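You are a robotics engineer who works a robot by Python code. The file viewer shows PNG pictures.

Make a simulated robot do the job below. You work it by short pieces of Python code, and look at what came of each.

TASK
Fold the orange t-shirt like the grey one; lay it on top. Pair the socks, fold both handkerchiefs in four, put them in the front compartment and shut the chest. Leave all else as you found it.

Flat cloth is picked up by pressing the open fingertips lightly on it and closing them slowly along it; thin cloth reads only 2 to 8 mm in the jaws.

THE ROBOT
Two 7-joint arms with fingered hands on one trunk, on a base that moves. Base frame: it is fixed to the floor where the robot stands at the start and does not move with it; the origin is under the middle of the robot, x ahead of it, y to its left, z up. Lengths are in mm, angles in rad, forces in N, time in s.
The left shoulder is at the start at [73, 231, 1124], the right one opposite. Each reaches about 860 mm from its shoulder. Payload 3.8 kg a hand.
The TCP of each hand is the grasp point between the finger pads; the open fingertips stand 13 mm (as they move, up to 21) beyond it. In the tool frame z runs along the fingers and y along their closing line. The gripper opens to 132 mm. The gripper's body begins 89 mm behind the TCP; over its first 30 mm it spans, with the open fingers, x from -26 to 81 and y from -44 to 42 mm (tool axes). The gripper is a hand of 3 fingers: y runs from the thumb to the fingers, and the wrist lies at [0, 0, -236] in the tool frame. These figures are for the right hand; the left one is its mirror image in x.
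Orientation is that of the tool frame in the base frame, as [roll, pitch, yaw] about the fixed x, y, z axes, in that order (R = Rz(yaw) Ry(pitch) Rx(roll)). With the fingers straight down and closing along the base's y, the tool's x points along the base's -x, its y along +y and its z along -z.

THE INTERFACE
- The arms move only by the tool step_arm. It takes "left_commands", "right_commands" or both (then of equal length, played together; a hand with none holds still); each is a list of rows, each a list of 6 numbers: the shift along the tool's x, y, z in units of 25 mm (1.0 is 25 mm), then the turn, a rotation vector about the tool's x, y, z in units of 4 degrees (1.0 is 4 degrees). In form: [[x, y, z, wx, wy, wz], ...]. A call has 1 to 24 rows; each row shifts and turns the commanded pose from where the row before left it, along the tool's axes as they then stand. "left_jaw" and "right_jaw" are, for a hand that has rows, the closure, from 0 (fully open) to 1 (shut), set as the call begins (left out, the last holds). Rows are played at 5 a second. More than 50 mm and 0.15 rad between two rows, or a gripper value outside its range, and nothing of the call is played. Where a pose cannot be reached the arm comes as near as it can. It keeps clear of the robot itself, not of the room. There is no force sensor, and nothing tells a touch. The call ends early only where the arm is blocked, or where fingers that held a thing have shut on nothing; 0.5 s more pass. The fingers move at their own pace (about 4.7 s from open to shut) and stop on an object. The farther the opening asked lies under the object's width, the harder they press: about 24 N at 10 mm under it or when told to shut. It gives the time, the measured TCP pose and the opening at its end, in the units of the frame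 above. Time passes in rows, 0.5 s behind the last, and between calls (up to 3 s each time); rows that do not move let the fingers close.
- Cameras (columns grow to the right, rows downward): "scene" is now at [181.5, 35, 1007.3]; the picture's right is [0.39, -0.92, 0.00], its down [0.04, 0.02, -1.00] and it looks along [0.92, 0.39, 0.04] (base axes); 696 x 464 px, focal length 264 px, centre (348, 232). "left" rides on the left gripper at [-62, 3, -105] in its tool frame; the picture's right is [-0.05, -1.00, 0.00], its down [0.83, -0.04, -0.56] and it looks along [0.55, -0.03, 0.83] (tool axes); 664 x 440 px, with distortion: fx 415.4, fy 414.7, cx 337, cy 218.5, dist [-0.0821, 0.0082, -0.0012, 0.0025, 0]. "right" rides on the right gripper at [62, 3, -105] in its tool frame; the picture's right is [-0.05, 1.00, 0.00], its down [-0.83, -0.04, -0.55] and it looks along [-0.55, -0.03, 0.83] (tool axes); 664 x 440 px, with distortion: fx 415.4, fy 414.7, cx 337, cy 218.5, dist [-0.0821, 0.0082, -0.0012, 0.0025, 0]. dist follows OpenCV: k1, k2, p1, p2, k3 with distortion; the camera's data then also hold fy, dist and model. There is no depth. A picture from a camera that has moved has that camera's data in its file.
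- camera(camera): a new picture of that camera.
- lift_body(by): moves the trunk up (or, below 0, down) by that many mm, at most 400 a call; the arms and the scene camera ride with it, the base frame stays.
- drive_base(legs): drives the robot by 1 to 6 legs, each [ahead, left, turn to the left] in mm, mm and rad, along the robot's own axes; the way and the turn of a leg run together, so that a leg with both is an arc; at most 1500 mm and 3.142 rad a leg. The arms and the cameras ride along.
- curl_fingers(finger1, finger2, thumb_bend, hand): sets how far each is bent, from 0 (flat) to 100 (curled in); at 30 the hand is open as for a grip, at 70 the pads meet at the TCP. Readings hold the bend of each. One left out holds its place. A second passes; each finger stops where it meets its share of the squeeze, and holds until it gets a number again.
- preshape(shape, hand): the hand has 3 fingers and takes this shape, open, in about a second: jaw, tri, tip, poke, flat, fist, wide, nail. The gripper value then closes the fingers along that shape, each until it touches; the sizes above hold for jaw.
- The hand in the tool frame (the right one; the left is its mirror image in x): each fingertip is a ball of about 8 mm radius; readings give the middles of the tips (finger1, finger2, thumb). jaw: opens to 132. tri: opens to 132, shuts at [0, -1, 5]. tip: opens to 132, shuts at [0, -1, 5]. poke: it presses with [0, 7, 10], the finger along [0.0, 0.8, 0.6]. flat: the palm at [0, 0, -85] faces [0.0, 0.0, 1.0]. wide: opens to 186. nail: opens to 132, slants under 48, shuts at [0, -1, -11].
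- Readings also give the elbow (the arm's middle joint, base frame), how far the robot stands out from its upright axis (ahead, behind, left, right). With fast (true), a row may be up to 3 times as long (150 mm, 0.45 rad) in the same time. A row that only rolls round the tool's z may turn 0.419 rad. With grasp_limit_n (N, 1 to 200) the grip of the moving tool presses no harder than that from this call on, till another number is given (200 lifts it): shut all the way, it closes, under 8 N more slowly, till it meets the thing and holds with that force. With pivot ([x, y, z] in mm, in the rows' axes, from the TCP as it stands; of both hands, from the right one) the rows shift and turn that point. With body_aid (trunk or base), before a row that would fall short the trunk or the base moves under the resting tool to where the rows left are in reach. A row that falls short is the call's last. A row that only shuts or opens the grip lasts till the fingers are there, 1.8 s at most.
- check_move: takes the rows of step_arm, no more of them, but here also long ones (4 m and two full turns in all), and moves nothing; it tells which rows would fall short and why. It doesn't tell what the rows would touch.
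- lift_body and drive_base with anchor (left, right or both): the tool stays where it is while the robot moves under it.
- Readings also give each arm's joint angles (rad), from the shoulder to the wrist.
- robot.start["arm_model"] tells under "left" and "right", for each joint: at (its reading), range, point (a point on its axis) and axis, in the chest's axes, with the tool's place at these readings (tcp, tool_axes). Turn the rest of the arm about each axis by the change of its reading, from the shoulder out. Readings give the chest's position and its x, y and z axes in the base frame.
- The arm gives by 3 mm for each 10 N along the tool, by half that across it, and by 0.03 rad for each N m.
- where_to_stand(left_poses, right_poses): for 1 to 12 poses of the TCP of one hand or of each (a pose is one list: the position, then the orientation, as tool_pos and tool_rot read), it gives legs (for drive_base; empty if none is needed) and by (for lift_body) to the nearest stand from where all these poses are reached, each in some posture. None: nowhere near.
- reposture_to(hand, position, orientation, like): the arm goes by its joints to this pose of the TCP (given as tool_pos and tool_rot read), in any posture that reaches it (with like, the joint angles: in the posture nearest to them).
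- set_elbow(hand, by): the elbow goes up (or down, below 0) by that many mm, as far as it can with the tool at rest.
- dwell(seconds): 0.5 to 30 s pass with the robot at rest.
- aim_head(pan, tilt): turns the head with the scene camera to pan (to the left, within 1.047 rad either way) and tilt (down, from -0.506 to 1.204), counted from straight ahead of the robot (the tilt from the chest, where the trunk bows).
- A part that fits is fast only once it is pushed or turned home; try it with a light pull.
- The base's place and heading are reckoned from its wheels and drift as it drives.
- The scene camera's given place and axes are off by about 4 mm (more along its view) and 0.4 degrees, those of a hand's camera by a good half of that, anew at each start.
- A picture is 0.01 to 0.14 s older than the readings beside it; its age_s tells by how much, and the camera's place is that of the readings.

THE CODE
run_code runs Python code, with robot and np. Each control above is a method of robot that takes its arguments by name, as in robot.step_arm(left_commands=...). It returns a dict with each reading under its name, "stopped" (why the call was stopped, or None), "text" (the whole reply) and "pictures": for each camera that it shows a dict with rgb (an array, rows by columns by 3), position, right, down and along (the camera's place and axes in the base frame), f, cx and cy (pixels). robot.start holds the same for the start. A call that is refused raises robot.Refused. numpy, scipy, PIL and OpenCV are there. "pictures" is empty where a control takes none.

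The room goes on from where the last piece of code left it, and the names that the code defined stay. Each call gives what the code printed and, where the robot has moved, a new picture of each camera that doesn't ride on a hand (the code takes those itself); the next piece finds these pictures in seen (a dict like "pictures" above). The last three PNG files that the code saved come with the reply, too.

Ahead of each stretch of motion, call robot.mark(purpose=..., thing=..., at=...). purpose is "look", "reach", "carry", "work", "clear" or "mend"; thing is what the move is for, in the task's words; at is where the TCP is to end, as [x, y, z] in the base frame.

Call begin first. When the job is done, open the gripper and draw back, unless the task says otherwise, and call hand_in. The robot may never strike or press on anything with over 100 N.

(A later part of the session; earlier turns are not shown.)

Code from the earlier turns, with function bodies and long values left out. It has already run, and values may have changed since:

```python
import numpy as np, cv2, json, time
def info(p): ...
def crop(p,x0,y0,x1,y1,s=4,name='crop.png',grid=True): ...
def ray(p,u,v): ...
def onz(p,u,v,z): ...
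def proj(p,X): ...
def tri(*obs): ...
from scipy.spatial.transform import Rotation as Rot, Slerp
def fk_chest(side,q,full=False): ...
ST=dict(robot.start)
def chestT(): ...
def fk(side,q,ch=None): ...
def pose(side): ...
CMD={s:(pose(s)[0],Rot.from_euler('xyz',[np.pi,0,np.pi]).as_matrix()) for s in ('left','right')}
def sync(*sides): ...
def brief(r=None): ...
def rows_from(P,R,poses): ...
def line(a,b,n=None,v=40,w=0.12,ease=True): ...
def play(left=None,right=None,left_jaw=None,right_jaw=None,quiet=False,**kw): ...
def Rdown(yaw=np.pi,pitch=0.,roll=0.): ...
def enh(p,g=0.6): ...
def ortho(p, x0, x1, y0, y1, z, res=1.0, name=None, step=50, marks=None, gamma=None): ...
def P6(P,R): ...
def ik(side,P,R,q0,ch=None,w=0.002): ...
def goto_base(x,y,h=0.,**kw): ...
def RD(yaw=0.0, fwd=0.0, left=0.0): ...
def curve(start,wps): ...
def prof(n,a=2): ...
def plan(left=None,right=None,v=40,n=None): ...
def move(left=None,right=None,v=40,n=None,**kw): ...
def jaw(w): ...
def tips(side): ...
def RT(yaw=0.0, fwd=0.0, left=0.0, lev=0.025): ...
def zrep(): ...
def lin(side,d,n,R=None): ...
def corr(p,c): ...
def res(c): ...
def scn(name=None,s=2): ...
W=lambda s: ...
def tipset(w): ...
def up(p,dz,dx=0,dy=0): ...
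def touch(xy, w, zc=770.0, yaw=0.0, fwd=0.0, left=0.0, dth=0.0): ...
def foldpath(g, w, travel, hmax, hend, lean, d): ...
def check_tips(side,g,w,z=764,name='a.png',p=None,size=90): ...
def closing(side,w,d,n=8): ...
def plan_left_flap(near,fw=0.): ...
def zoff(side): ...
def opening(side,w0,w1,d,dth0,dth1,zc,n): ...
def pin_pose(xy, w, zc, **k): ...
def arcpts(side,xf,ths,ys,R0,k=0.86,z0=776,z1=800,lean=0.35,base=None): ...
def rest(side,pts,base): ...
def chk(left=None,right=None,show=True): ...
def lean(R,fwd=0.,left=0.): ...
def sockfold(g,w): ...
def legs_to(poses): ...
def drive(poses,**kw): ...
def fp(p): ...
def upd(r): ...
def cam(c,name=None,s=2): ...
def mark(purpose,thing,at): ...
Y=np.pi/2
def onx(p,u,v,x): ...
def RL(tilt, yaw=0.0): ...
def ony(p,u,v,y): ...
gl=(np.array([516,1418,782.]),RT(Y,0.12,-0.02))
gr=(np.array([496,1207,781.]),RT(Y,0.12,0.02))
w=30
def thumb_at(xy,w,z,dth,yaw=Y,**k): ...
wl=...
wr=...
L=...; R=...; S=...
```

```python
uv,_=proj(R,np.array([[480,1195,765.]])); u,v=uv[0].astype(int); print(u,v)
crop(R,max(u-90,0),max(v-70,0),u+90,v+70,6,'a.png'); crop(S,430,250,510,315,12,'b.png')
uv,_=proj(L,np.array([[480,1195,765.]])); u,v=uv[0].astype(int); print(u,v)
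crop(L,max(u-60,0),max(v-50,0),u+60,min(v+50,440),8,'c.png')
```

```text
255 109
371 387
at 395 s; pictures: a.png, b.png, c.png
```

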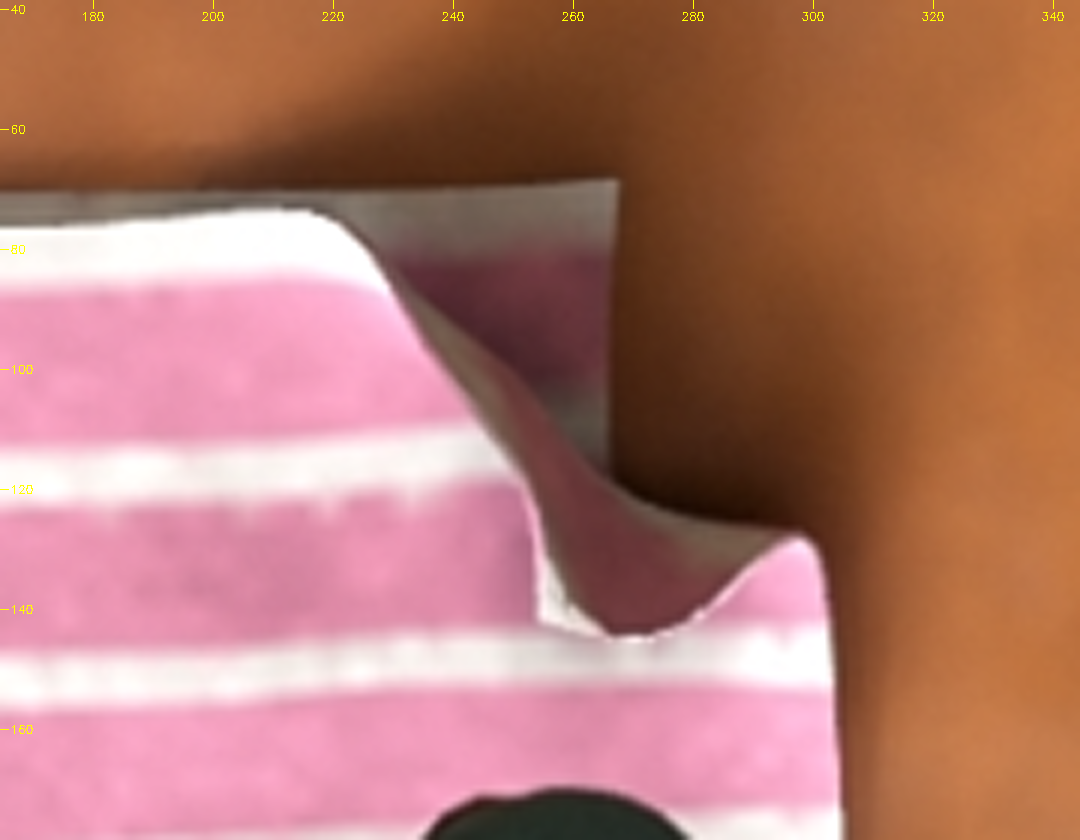

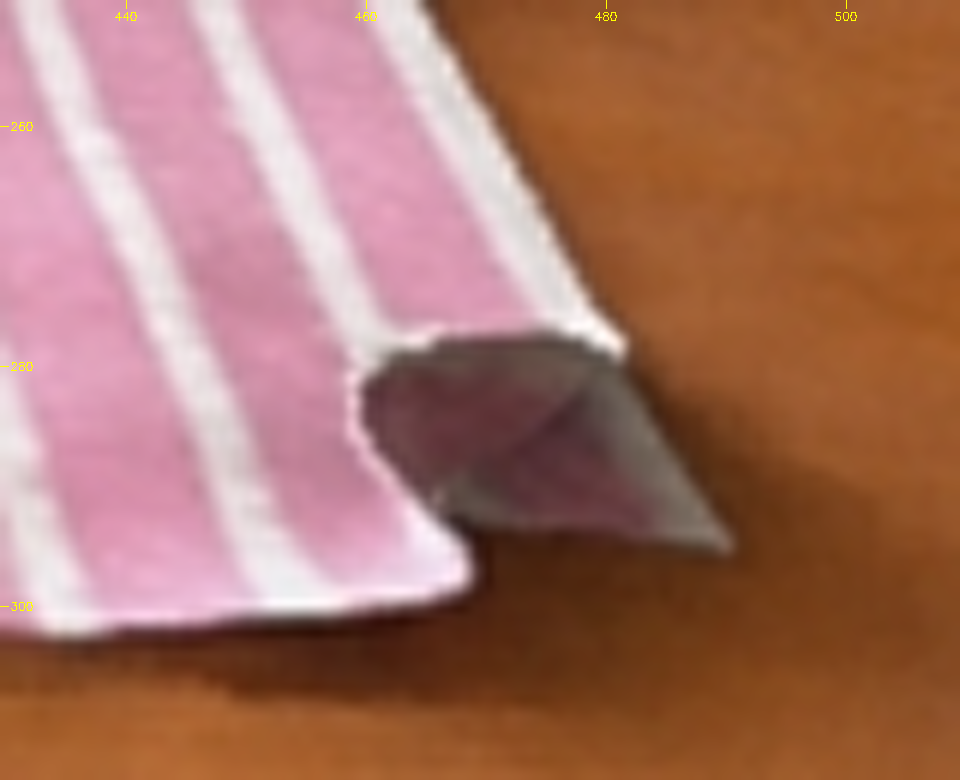

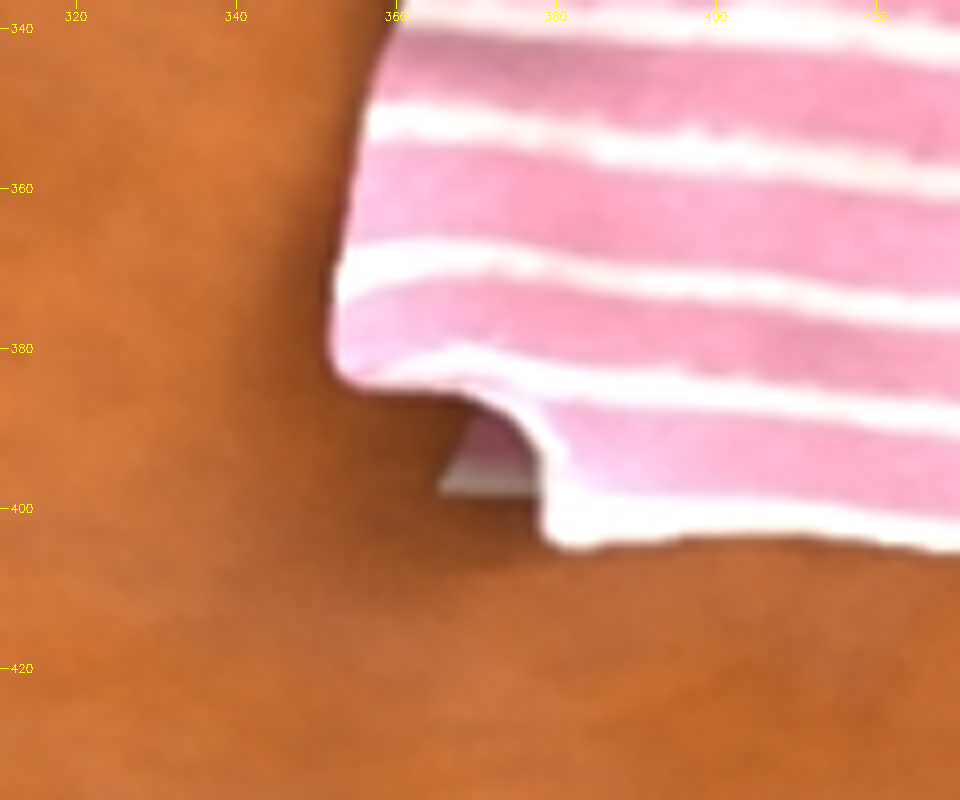

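```python
w=28
g=touch((537,1171-12+22),w,768.3,yaw=0.0,dth=-2.0)
print([g[0]+g[1]@t for t in tipset(w)])
pre=up(g,40)
lp=(np.array([500,1590,930.]),RL(0.3))
fp_=foldpath(g,w,216,98,12,0.2,(0,1))
if chk(left=[lp],right=[pre]) and chk(right=[pre,g]+fp_):
    mark('reach','pink handkerchief',g[0])
    move(left=[lp],right=[pre],right_jaw=jaw(w))
    R=check_tips('right',g,w,763,'a.png')
```

```text
[array([ 525. , 1203. ,  769.3]), array([ 549. , 1203. ,  769.3]), array([ 537. , 1159. ,  767.3])]
every row is in reach
right hand would fall short: row 7 (row 7: the arm would meet the other arm; short by 13.0 mm and 0.0 rad; the last pose is in reach with the trunk moved by -300.0 mm; with body_aid the robot looks for a place from which the rows are in reach)
at 395 s; pictures: scene
```

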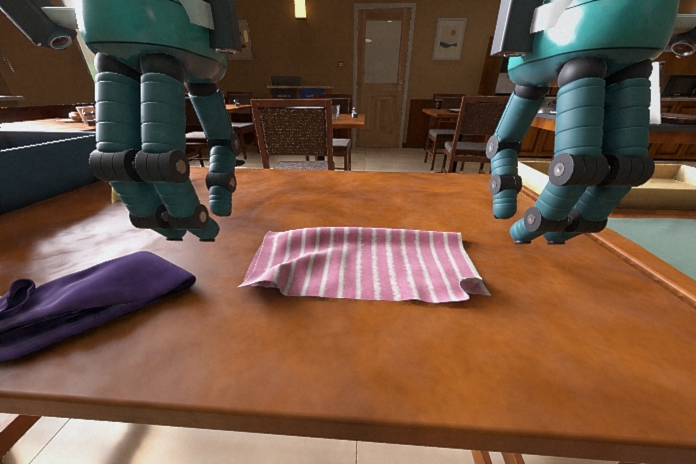

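```python
lp=(np.array([500,1620,930.]),RL(0.4))
if chk(left=[lp],right=[pre]):
    mark('reach','pink handkerchief',g[0])
    move(left=[lp],right=[pre],right_jaw=jaw(w))
    print(chk(right=[g]+fp_))
    R=check_tips('right',g,w,763,'a.png')
```

```text
every row is in reach
t 398.9 stop None base [60.3, 1315.1, 0.0026] chest [97.7, 1315.9, 1094.6] bow 24.6 travel [-394.0, 87.0] head [0.002, 0.497]
  left [ 500.4 1621.   930.4] [3.119, -0.405, -1.571] w 31.0 q [2.335, 1.759, -1.977, 1.932, -0.937, 1.185, 0.429] elb [242.0, 1843.1, 1204.2] err [0.4 1.  0.4] 0.006
  right [ 537.  1181.5  813. ] [3.058, 0.004, 3.139] w 29.4 q [1.852, 1.11, -1.497, 1.927, 1.597, -1.244, -0.344] elb [411.9, 899.9, 1121.9] err [0.  0.9 0.1] 0.005
every row is in reach
True
at 399 s; pictures: scene, a.png
```

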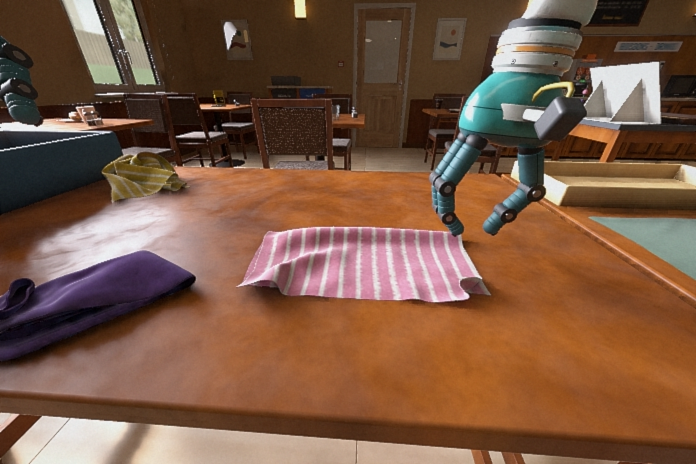

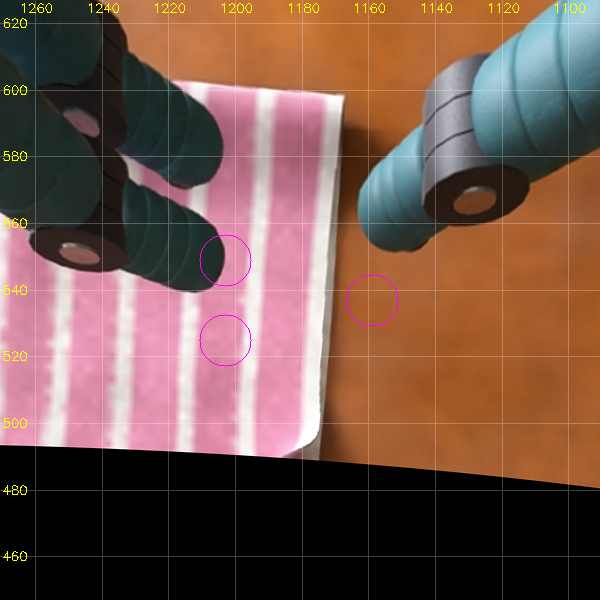

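```python
move(right=[g],v=14,quiet=True); print(zoff('right'))
play(right=closing('right',w,(0,1),9),right_jaw=1.0,quiet=True)
mark('work','pink handkerchief',fp_[-1][0])
move(right=fp_[:2],v=22)
S=scn(); crop(S,200,130,520,320,4,'b.png'); R=cam('right','R70.png',1)
```

```text
2.1663955560110253
t 404.7 stop None base [60.3, 1315.1, 0.0026] chest [97.8, 1315.9, 1094.6] bow 24.6 travel [-394.0, 87.0] head [0.002, 0.497]
  left [ 500.4 1620.8  930.1] [3.117, -0.403, -1.571] w 31.0 q [2.335, 1.759, -1.977, 1.934, -0.937, 1.185, 0.431] elb [241.8, 1841.9, 1204.1] err [0.4 0.8 0.1] 0.003
  right [ 537.4 1271.2  864. ] [3.127, 0.005, 3.138] w 0.0 q [2.0, 0.848, -1.45, 1.799, 1.665, -1.408, -0.185] elb [451.9, 984.1, 1141.0] err [0.4 1.  0.9] 0.006
at 405 s; pictures: scene, b.png, R70.png
```

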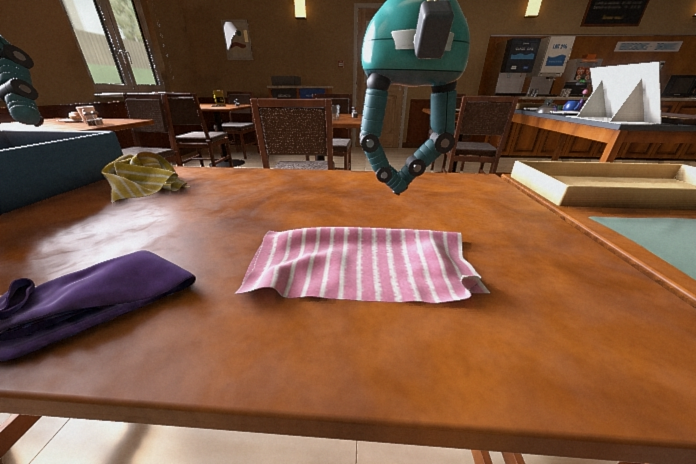

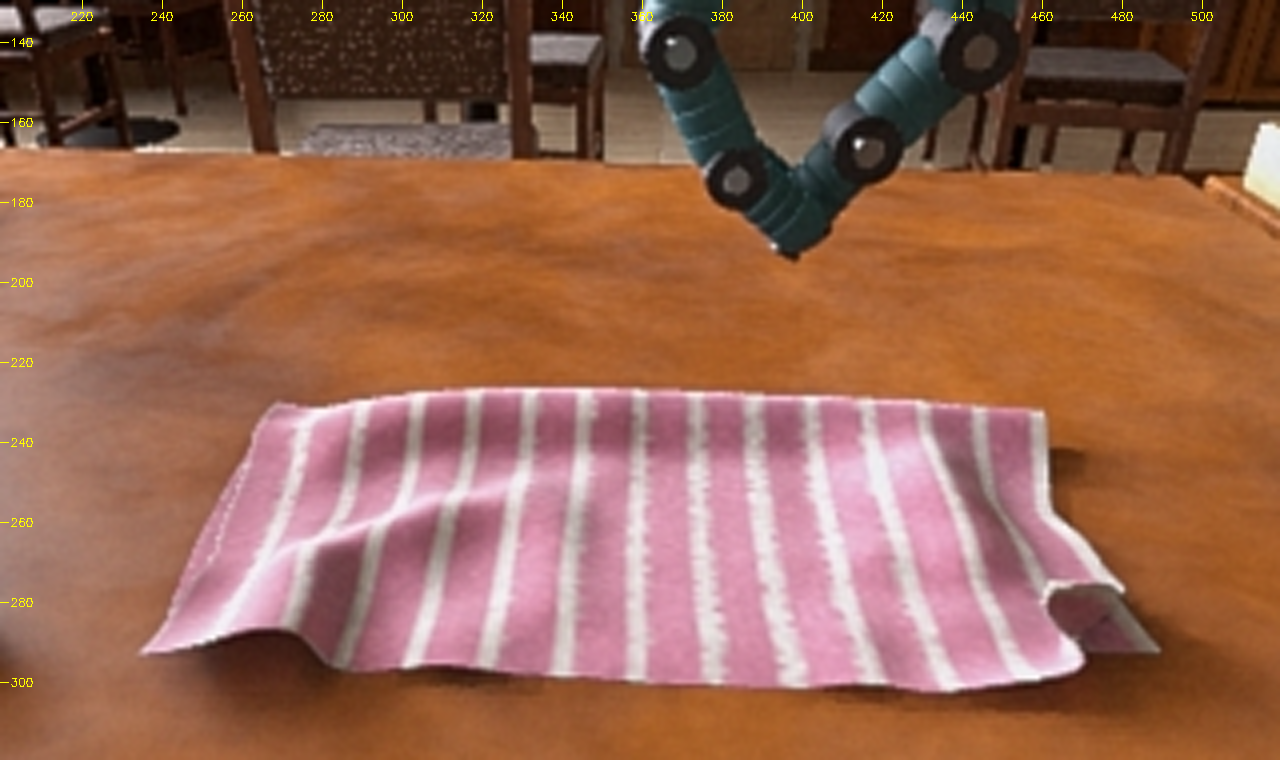

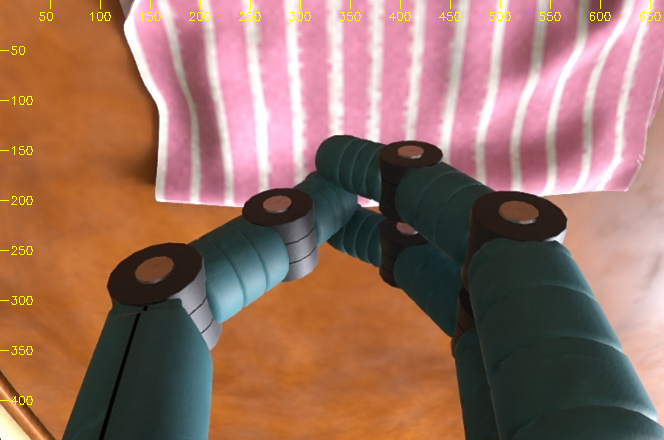

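```python
np.set_printoptions(precision=2,suppress=True)
for s in ('left','right'):
    P,Rm=pose(s); print(s,(tips(s)-P)@Rm)
ortho(R,430,680,1130,1480,763,0.4,'a.png'); ortho(S,430,680,1130,1480,763,0.4,'b.png')
print([k for k in ST])
```

```text
left [[-11.4  23.1   5.6]
 [ 12.1  23.    4.9]
 [  0.  -23.6   3.8]]
right [[ 11.9   1.5   3.8]
 [-11.9   2.5   3.6]
 [ -0.5  -2.7   2.5]]
['stopped', 'text', 'time', 'left_tool_pos', 'left_tool_rot', 'left_gripper_width', 'left_shape', 'left_bend', 'left_fingertips', 'left_joint angles', 'left_elbow', 'right_tool_pos', 'right_tool_rot', 'right_gripper_width', 'right_shape', 'right_bend', 'right_fingertips', 'right_joint angles', 'right_elbow', 'trunk travel left (down, up)', 'robot x, y, heading', 'stands out', 'chest position', 'chest axes', 'head pan, tilt', 'pictures', 'arm_model', "right joints allow a turn about the tool's z of", "left joints allow a turn about the tool's z of", 'stopped in leg 1', 'left hand out of reach, approached as far as the arm can', 'cut short']
at 405 s; pictures: a.png, b.png
```

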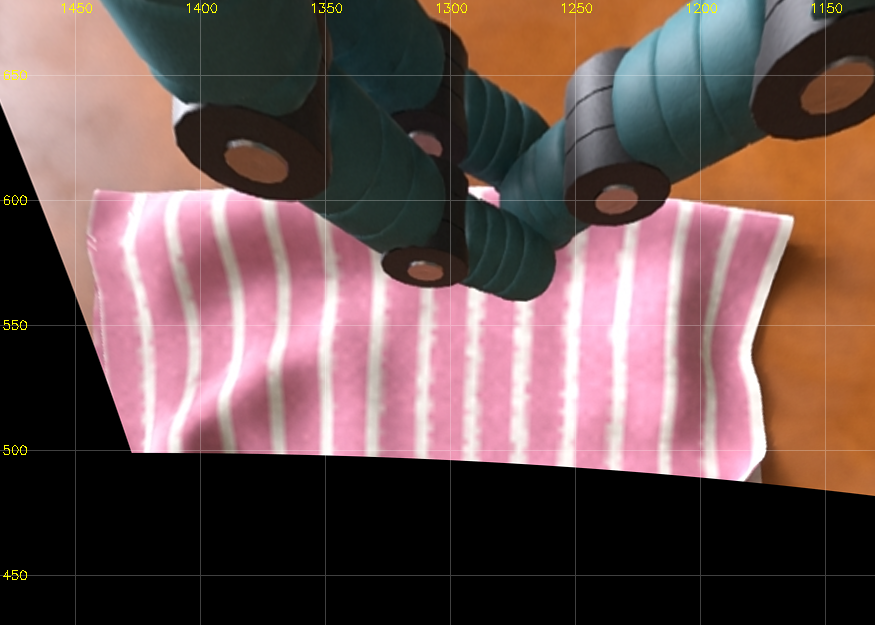

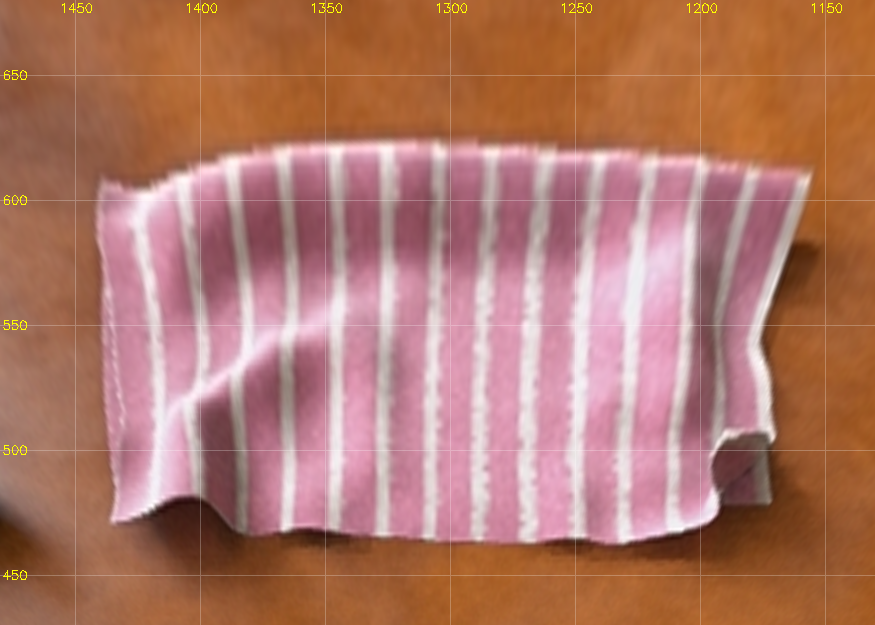

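```python
def tipz(w):
    # tips in the tool frame while closing
    h=8+w/2; k=min(1,max(0,(w+10)/20.))
    return np.array([[12,h,3.7+1.6*k],[-12,h,3.7+1.6*k],[0,-h,2.5+1.3*k]])
def press_pose(xy,w,zt,zf,yaw,maxtilt=0.16):
    T=tipz(w); sep=2*T[0,1]; a=np.clip(((zf-zt)+(T[0,2]-T[2,2]))/sep,-maxtilt,maxtilt)
    Rm=RD(yaw)@Rot.from_rotvec([-a,0,0]).as_matrix(); W=(Rm@T.T).T; c=(W[:2].mean(0)+W[2])/2
    return (np.array([xy[0],xy[1],(zt+zf)/2])-c,Rm)
def pinch_rows(xy,w,zt,zf,yaw,d=(0,0),n=9):
    out=[]
    for i in range(1,n+1):
        wi=max(w-5.6*i,0); out.append(press_pose(np.array(xy)+np.array(d)*(w-wi)/2,wi,zt-0.15*min(i,6),zf-0.15*min(i,6),yaw))
    return out
w=32; c=np.array([538,1178-11+24.])
g=press_pose(c,w,766.6,768.6,0.0); print([g[0]+g[1]@t for t in tipz(w)])
pr=pinch_rows(c,w,766.6,768.6,0.0,d=(0,0.7)); print(pr[-1][0])
if chk(right=[up(g,25),g,pr[-1]]):
    mark('mend','pink handkerchief',g[0])
    move(right=[up(g,25)],right_jaw=jaw(w),n=8,quiet=True)
    move(right=[g],v=12,quiet=True); print(zoff('right'),tips('right'))
    play(right=pr,right_jaw=1.0); print(zoff('right'),tips('right'))
    S=scn(); crop(S,380,190,520,320,6,'b.png'); R=cam('right','R71.png',2)
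```

```text
[array([ 526.  , 1214.99,  768.6 ]), array([ 550.  , 1214.99,  768.6 ]), array([ 538.  , 1167.01,  766.6 ])]
[ 538.   1201.59  770.48]
every row is in reach
2.9620904532901022 [[ 526.27 1214.79  770.44]
 [ 550.47 1216.38  771.45]
 [ 537.87 1166.99  769.96]]
t 410.1 stop None base [60.3, 1315.1, 0.0026] chest [97.5, 1316.2, 1094.5] bow 24.6 travel [-394.0, 87.0] head [0.002, 0.497]
  left [ 500.  1621.2  929.9] [3.117, -0.403, -1.571] w 31.0 q [2.335, 1.759, -1.977, 1.934, -0.937, 1.183, 0.431] elb [242.0, 1843.0, 1204.0] err [ 0.   1.2 -0.1] 0.003
  right [ 538.8 1202.8  774.3] [2.984, 0.005, 3.14] w 0.0 q [1.759, 1.059, -1.491, 1.888, 1.534, -1.141, -0.347] elb [417.0, 905.2, 1093.1] err [0.8 1.2 3.8] 0.006
3.82385564108813 [[ 526.92 1202.94  769.7 ]
 [ 551.13 1203.26  768.77]
 [ 538.41 1200.16  770.54]]
at 410 s; pictures: scene, b.png, R71.png
```

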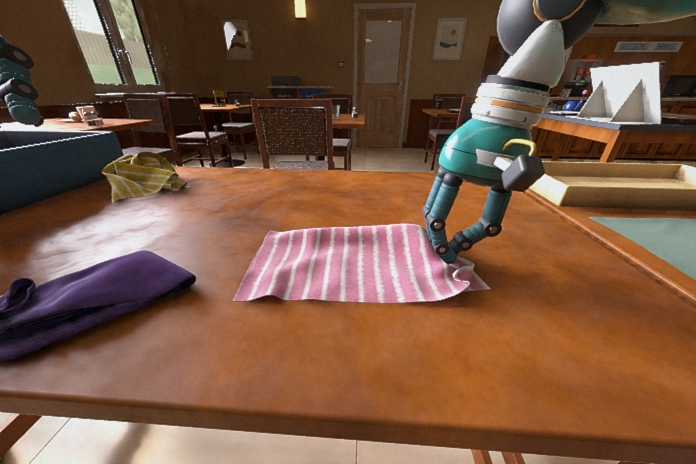

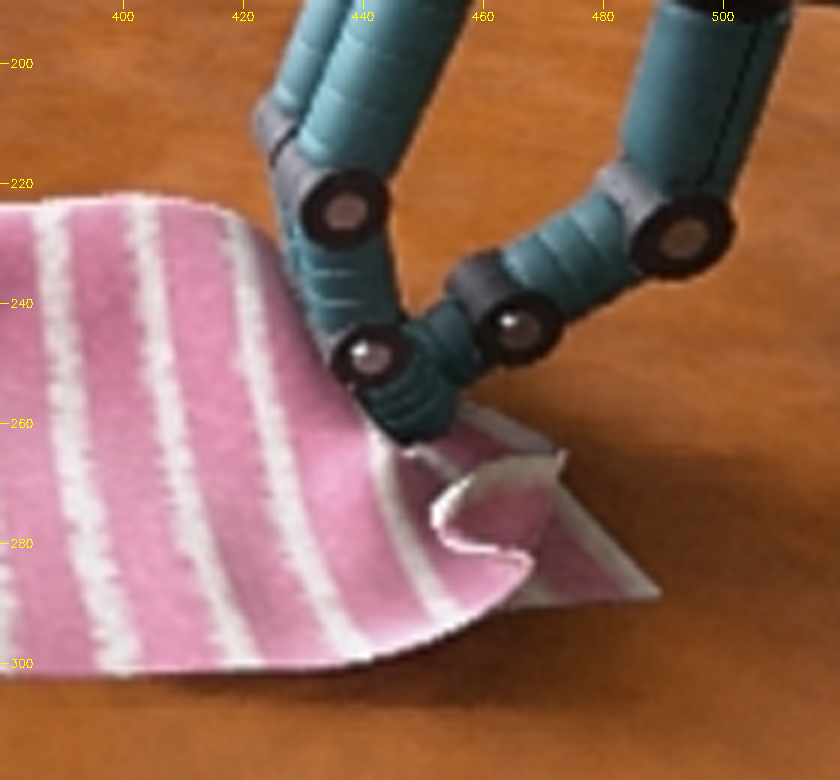

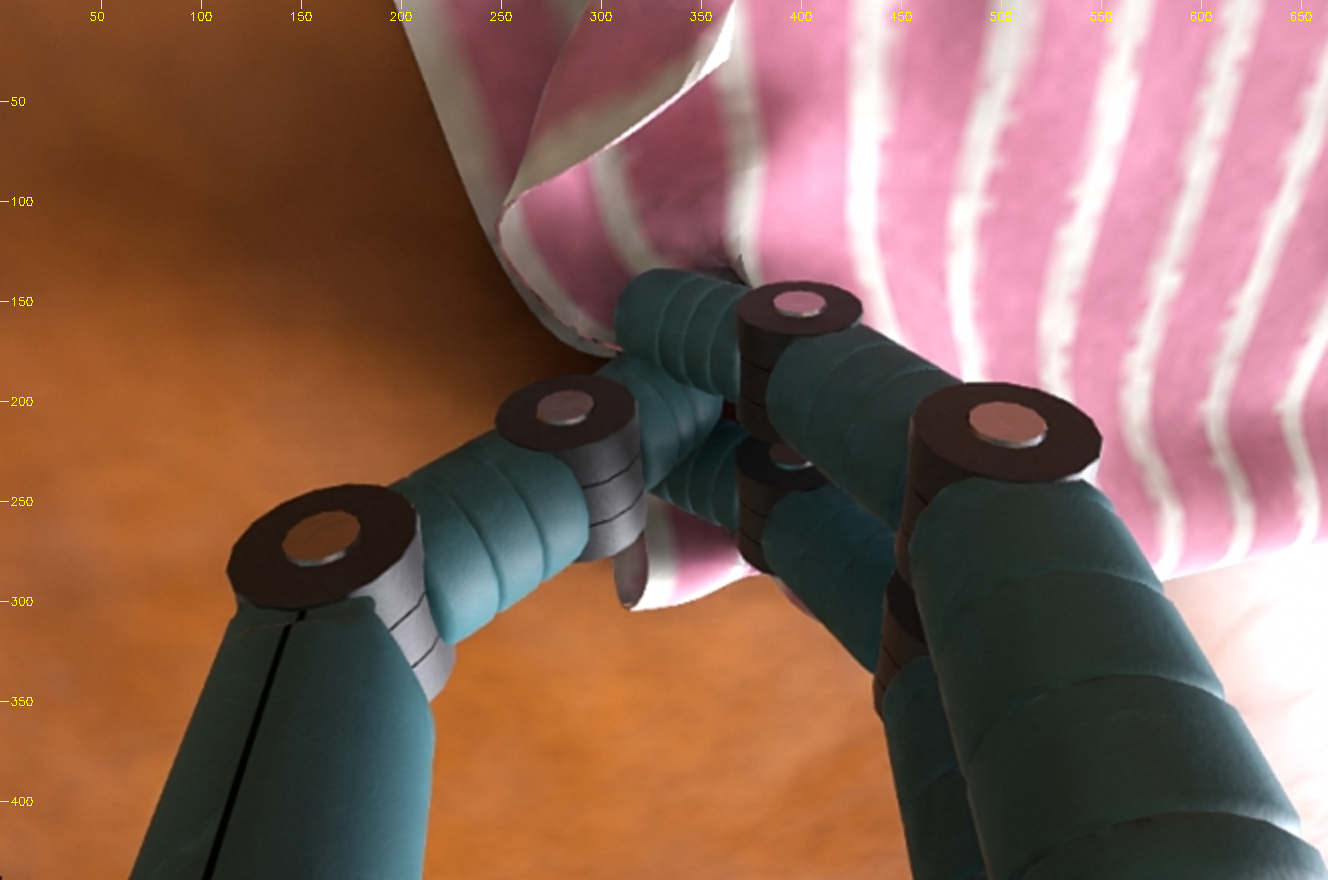

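```python
wp=[(np.array([538,1212,815.]),RT(0,0,0.05)),(np.array([538,1262,860.]),RT(0,0,0.0)),(np.array([538,1320,868.]),RT(0,0,-0.08))]
mark('work','pink handkerchief',[538,1415,785])
if chk(right=wp):
    move(right=wp,v=20)
    S=scn(); crop(S,200,130,520,320,4,'b.png'); R=cam('right','R72.png',1); L=cam('left','L72.png',1)
```

```text
every row is in reach
t 412.9 stop None base [60.3, 1315.1, 0.0026] chest [97.8, 1316.0, 1094.8] bow 24.5 travel [-394.0, 87.0] head [0.002, 0.497]
  left [ 500.4 1620.9  930.1] [3.117, -0.403, -1.571] w 31.0 q [2.335, 1.758, -1.977, 1.934, -0.937, 1.183, 0.431] elb [242.0, 1842.1, 1203.9] err [0.4 0.9 0.1] 0.003
  right [ 538.1 1320.5  869. ] [-3.091, 0.002, 3.14] w 0.0 q [2.068, 0.663, -1.478, 1.648, 1.695, -1.466, -0.148] elb [464.0, 1046.1, 1147.0] err [0.1 0.5 1. ] 0.005
at 414 s; pictures: scene, b.png, R72.png, L72.png
```

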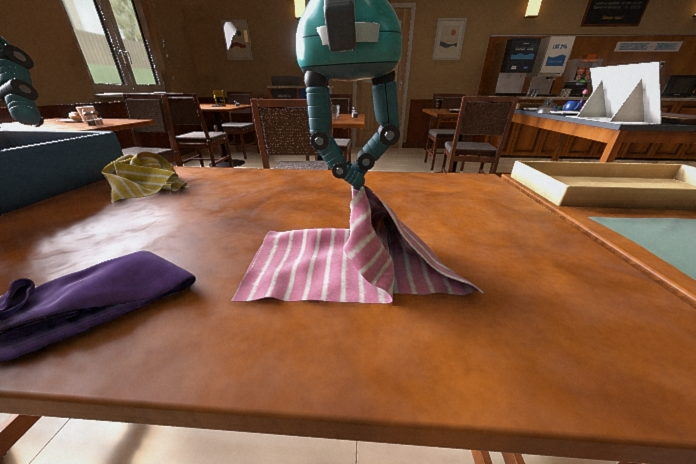

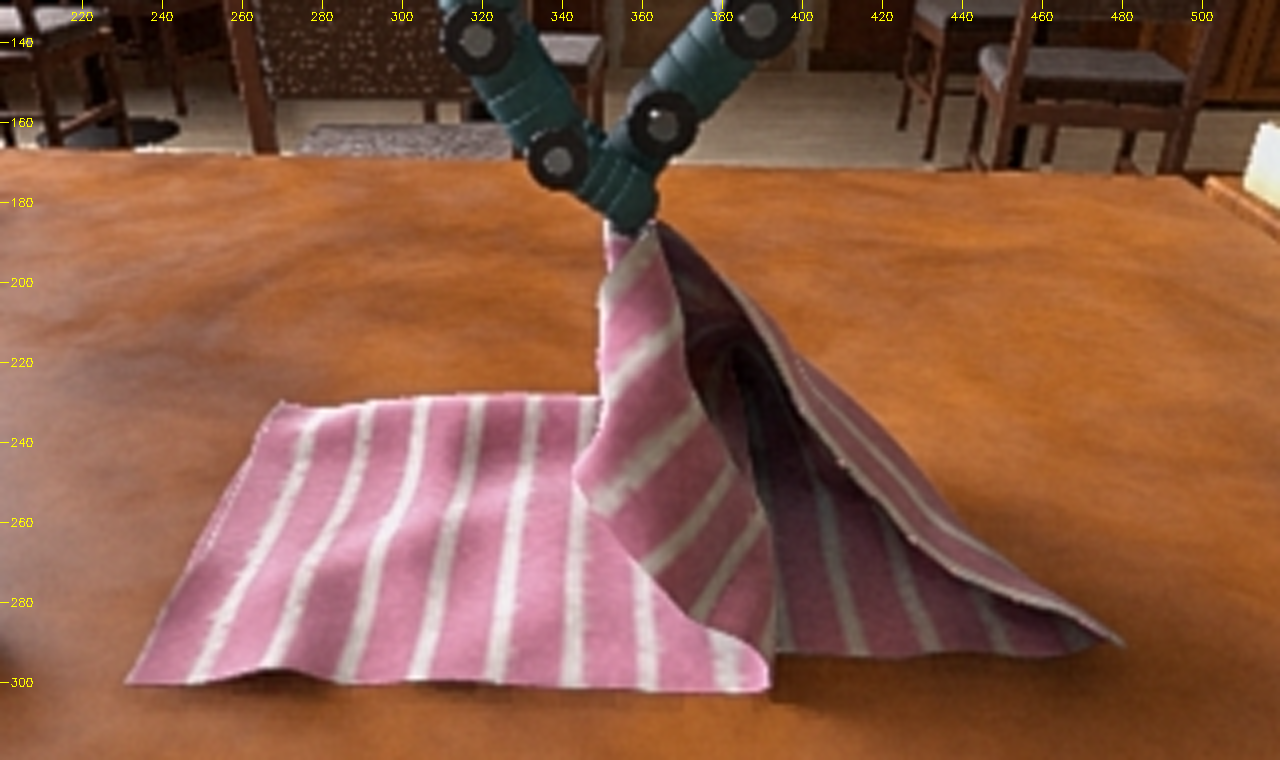

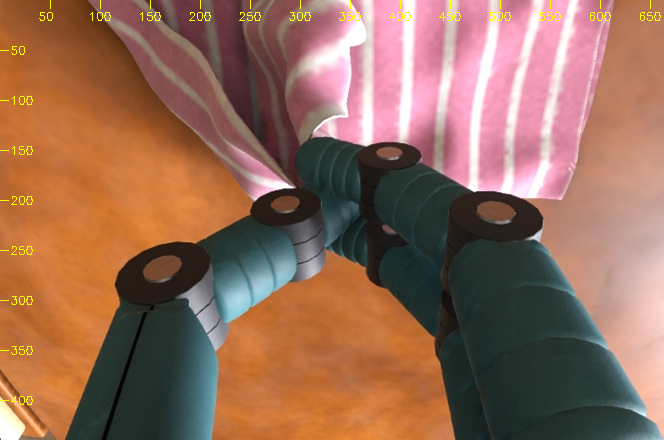

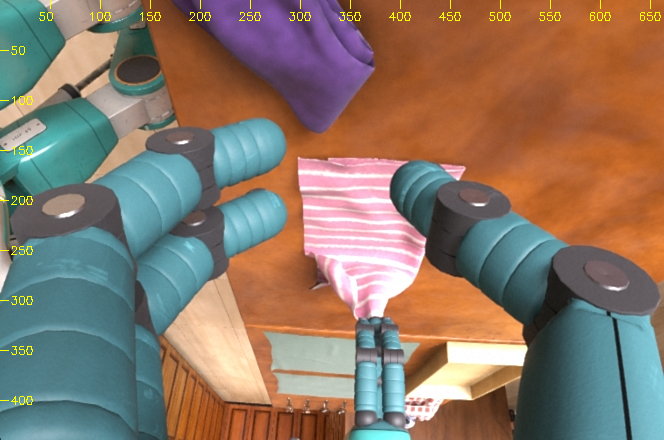

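```python
wp=[(np.array([538,1262,858.]),RT(0,0,0.0)),(np.array([538,1218,818.]),RT(0,0,0.08)),(np.array([538,1197,783.]),RT(0,0,0.1))]
mark('mend','pink handkerchief',wp[-1][0])
if chk(right=wp):
    move(right=wp,v=20)
    S=scn(); crop(S,200,170,520,320,4,'b.png'); R=cam('right','R73.png',2)
```

```text
every row is in reach
t 416.1 stop None base [60.3, 1315.1, 0.0026] chest [97.7, 1316.0, 1095.0] bow 24.5 travel [-394.0, 87.0] head [0.002, 0.497]
  left [ 500.3 1620.9  930.1] [3.117, -0.403, -1.571] w 31.0 q [2.334, 1.758, -1.977, 1.934, -0.937, 1.183, 0.431] elb [242.0, 1842.1, 1203.9] err [0.3 0.9 0.1] 0.003
  right [ 538.5 1196.6  783.6] [3.018, 0.003, 3.14] w 0.0 q [1.787, 1.065, -1.499, 1.895, 1.546, -1.178, -0.339] elb [418.0, 906.1, 1100.9] err [ 0.5 -0.4  0.6] 0.004
at 416 s; pictures: scene, b.png, R73.png
```

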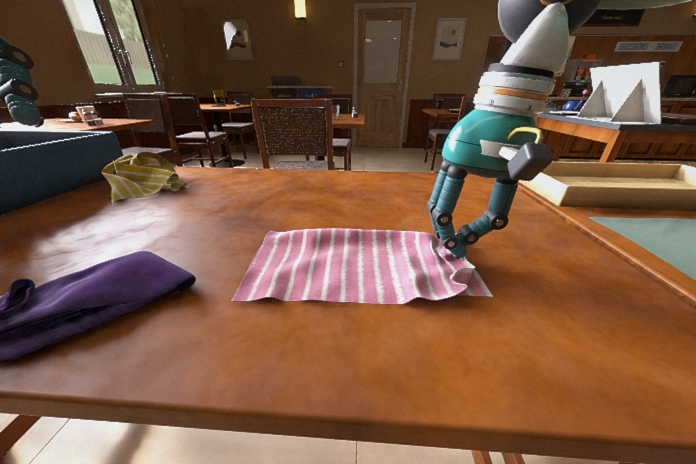

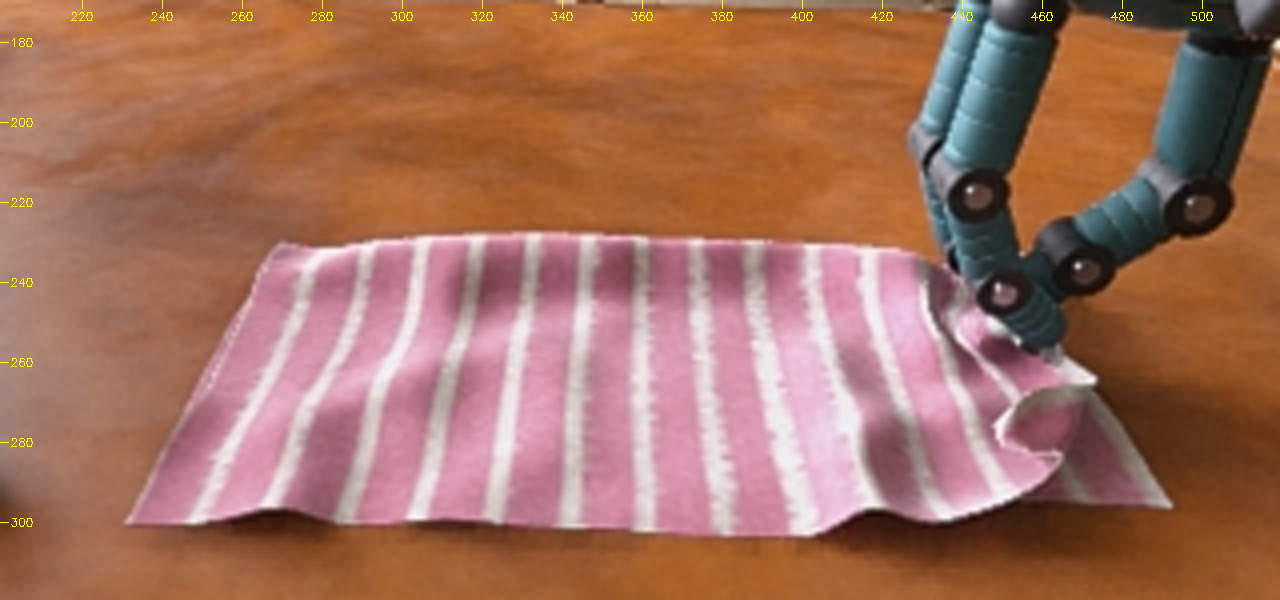

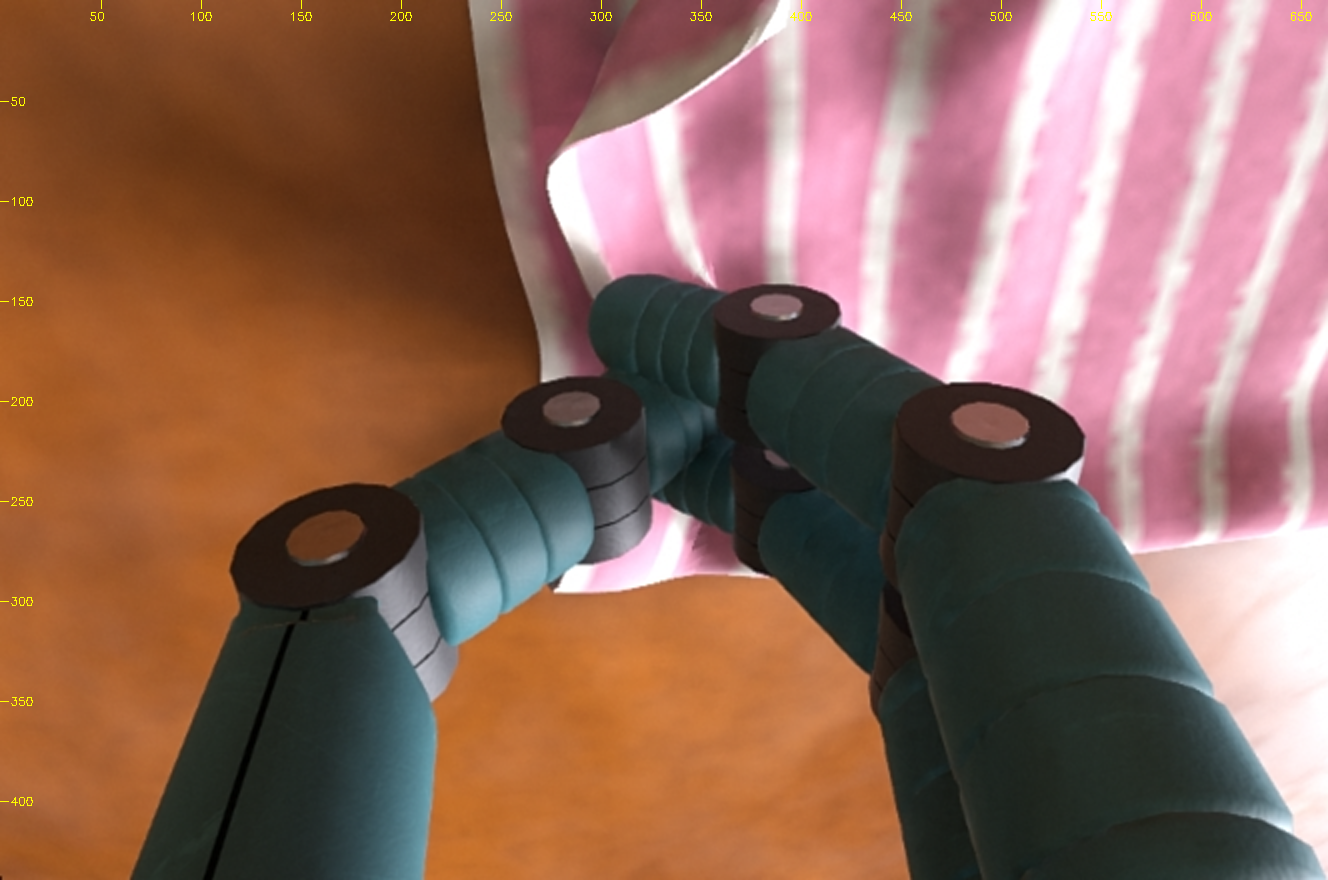

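```python
def fingers_at(xy,w,z,dth,yaw=0.,**k):
    g=touch((0,0),w,z+dth/2,yaw=yaw,dth=dth,**k); t=g[0]+g[1]@tipset(w)[:2].mean(0)
    return (g[0]+np.array([xy[0]-t[0],xy[1]-t[1],z-t[2]]),g[1])
move(right=[(np.array([538,1189,781.]),RT(0,0,0.08))],n=2,quiet=True)
wl_=48; cl=np.array([537,1441+11-32.])
gl=press_pose(cl,wl_,768.6,766.6,0.0); print([gl[0]+gl[1]@t for t in tipz(wl_)])
w=26
r1=fingers_at((538,1193),w,774,4); r2=fingers_at((532,1172),w,773.5,4); r3=fingers_at((528,1190),w,805,4); r4=fingers_at((515,1218),w,800,4)
if chk(left=[up(gl,45)],right=[r1,r2,r3,r4]):
    mark('mend','pink handkerchief',r4[0])
    b=line(CMD['right'],r1,n=5)+line(r1,r2,n=3)+line(r2,r3,n=3)+line(r3,r4,n=3)
    a=plan(left=[up(gl,45)],n=14)['left']
    play(left=a,right=b,left_jaw=jaw(wl_),right_jaw=jaw(w))
    S=scn(); crop(S,200,170,520,320,4,'b.png'); R=cam('right'); ortho(R,440,640,1130,1300,764,0.25,'c.png',step=20)
    L=check_tips('left',gl,wl_,763,'a.png')
```

```text
[array([ 525.  , 1451.99,  766.6 ]), array([ 549.  , 1451.99,  766.6 ]), array([ 537.  , 1388.01,  768.6 ])]
Traceback (most recent call last):
  File "code128", line 9, in <module>
    if chk(left=[up(gl,45)],right=[r1,r2,r3,r4]):
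       ~~~^^^^^^^^^^^^^^^^^^^^^^^^^^^^^^^^^^^^^^
  File "code59", line 7, in chk
    t=robot.check_move(**a)['text']; ok='every row is in reach' in t
      ~~~~~~~~~~~~~~~~^^^^^
Refused: give rows for one hand, or as many for the one as for the other
at 417 s; pictures: scene
```

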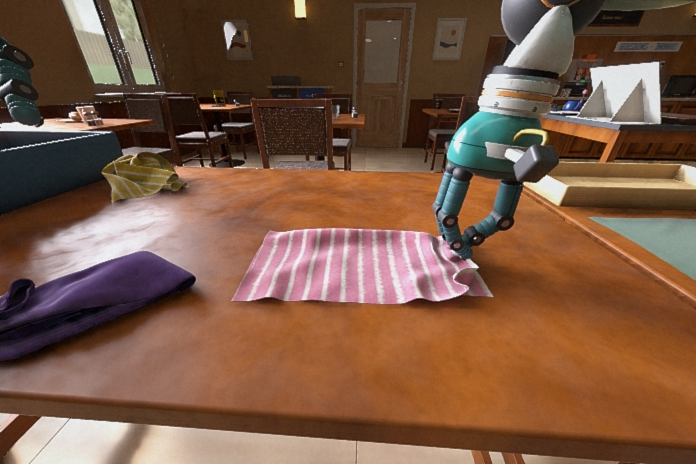

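```python
_chk0=chk
def chk(left=None,right=None,show=True):
    if left is not None and right is not None:
        n=max(len(left),len(right)); left=list(left)+[left[-1]]*(n-len(left)); right=list(right)+[right[-1]]*(n-len(right))
    return _chk0(left,right,show)
if chk(left=[up(gl,45)],right=[r1,r2,r3,r4]):
    mark('mend','pink handkerchief',r4[0])
    b=line(CMD['right'],r1,n=5)+line(r1,r2,n=3)+line(r2,r3,n=3)+line(r3,r4,n=3)
    a=plan(left=[up(gl,45)],n=14)['left']
    play(left=a,right=b,left_jaw=jaw(wl_),right_jaw=jaw(w))
    S=scn(); crop(S,200,170,520,320,4,'b.png'); R=cam('right'); ortho(R,440,640,1130,1300,764,0.25,'c.png',step=20)
    L=check_tips('left',gl,wl_,763,'a.png')
```

```text
every row is in reach
t 420.2 stop None base [60.3, 1315.1, 0.0026] chest [97.5, 1316.3, 1095.3] bow 24.5 travel [-394.0, 87.0] head [0.002, 0.497]
  left [ 537.5 1420.3  816.5] [-3.135, 0.0, -3.142] w 48.3 q [2.215, 0.923, -1.927, 1.857, -1.361, 1.04, -0.302] elb [433.1, 1661.9, 1197.1] err [ 0.5  0.3 -0.6] 0.001
  right [ 515.  1197.8  807.4] [-3.088, 0.007, -3.142] w 26.9 q [1.892, 0.991, -1.534, 1.96, 1.534, -1.361, -0.178] elb [433.0, 934.0, 1120.9] err [0.  0.5 0.8] 0.007
at 420 s; pictures: scene, b.png, c.png, a.png
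```

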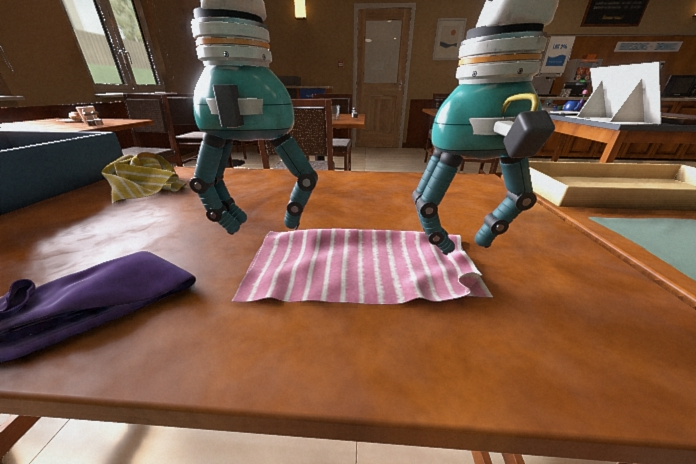

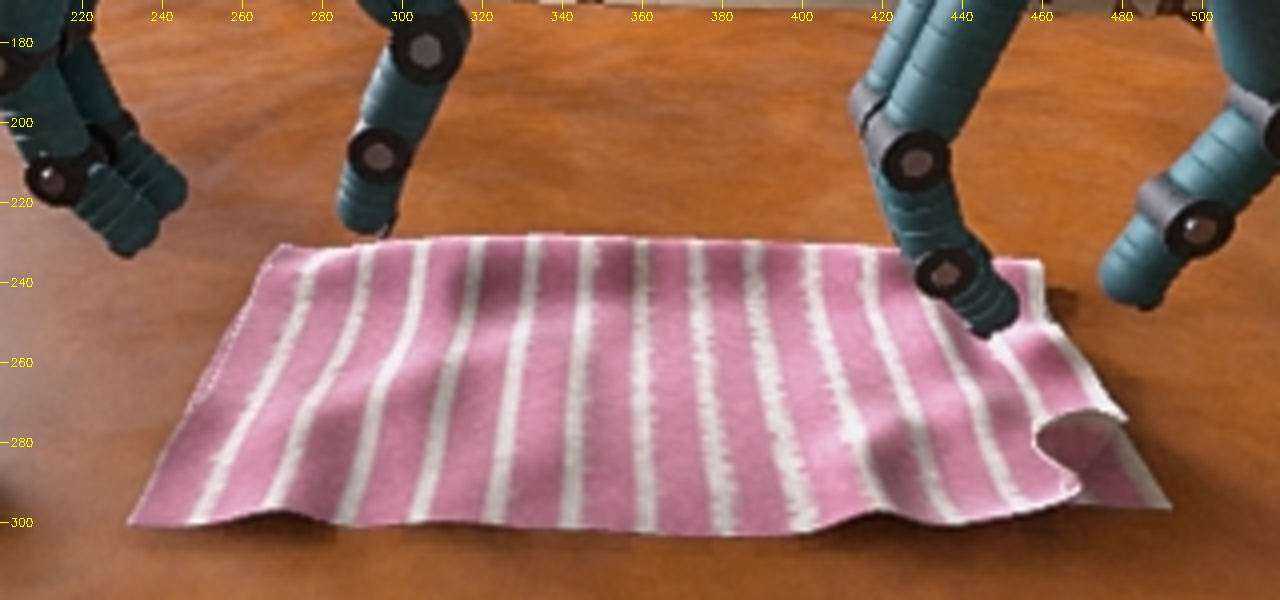

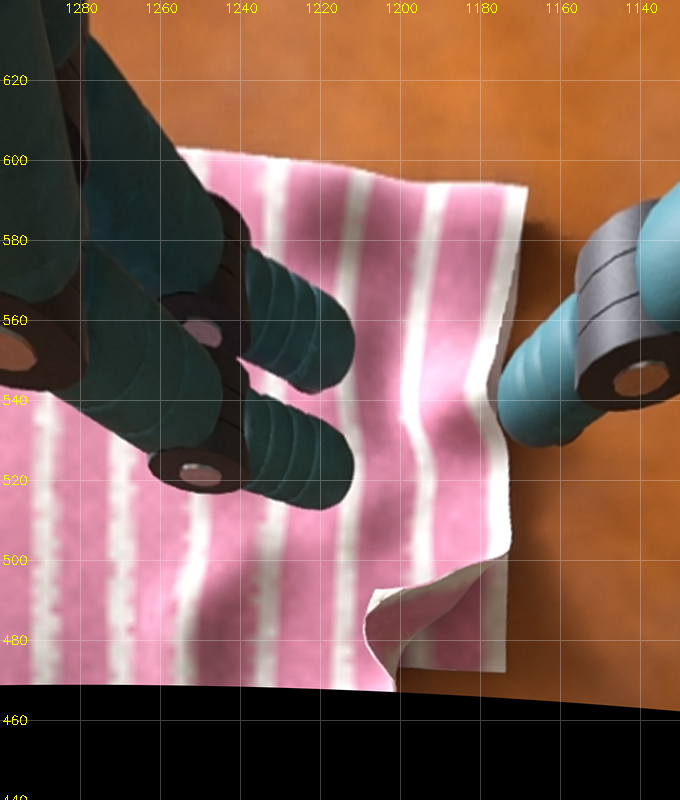

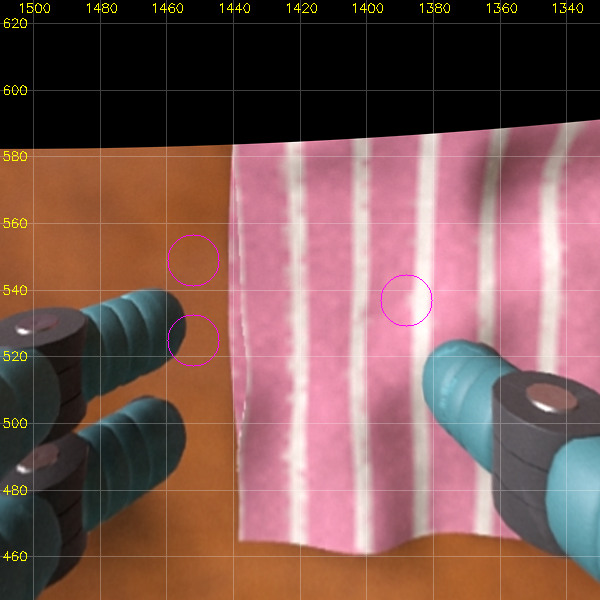

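```python
gl=press_pose(cl,wl_,769.2,767.2,0.0)
s1=fingers_at((514,1224),w,773,5); s2=fingers_at((487,1183),w,772.3,5); s3=fingers_at((486,1182),w,768.5,5)
if chk(left=[gl],right=[s1,s2,s3]):
    mark('reach','pink handkerchief',gl[0])
    a=plan(left=[gl],n=5)['left']; b=line(CMD['right'],s1,n=4)+line(s1,s2,n=5)+line(s2,s3,n=1)
    play(left=a,right=b); print(zoff('left'),zoff('right'),tips('left'))
    S=scn(); crop(S,200,170,520,320,4,'b.png')
```

```text
every row is in reach
t 422.7 stop None base [60.3, 1315.1, 0.0026] chest [98.0, 1316.4, 1093.9] bow 24.7 travel [-394.0, 87.0] head [0.002, 0.497]
  left [ 537.1 1421.   772.8] [-3.133, 0.0, -3.14] w 48.3 q [2.154, 0.878, -1.97, 1.831, -1.429, 0.967, -0.272] elb [442.0, 1654.1, 1172.8] err [0.1 1.  0.1] 0.002
  right [ 486.1 1162.1  775.9] [-3.066, 0.005, -3.141] w 27.2 q [1.841, 1.079, -1.597, 2.084, 1.443, -1.312, -0.134] elb [418.1, 905.9, 1112.3] err [0.1 0.6 0.3] 0.006
0.05013885427410969 0.2598789238916197 [[ 548.54 1453.38  767.32]
 [ 525.24 1453.24  768.12]
 [ 537.17 1388.27  769.38]]
at 423 s; pictures: scene, b.png
```

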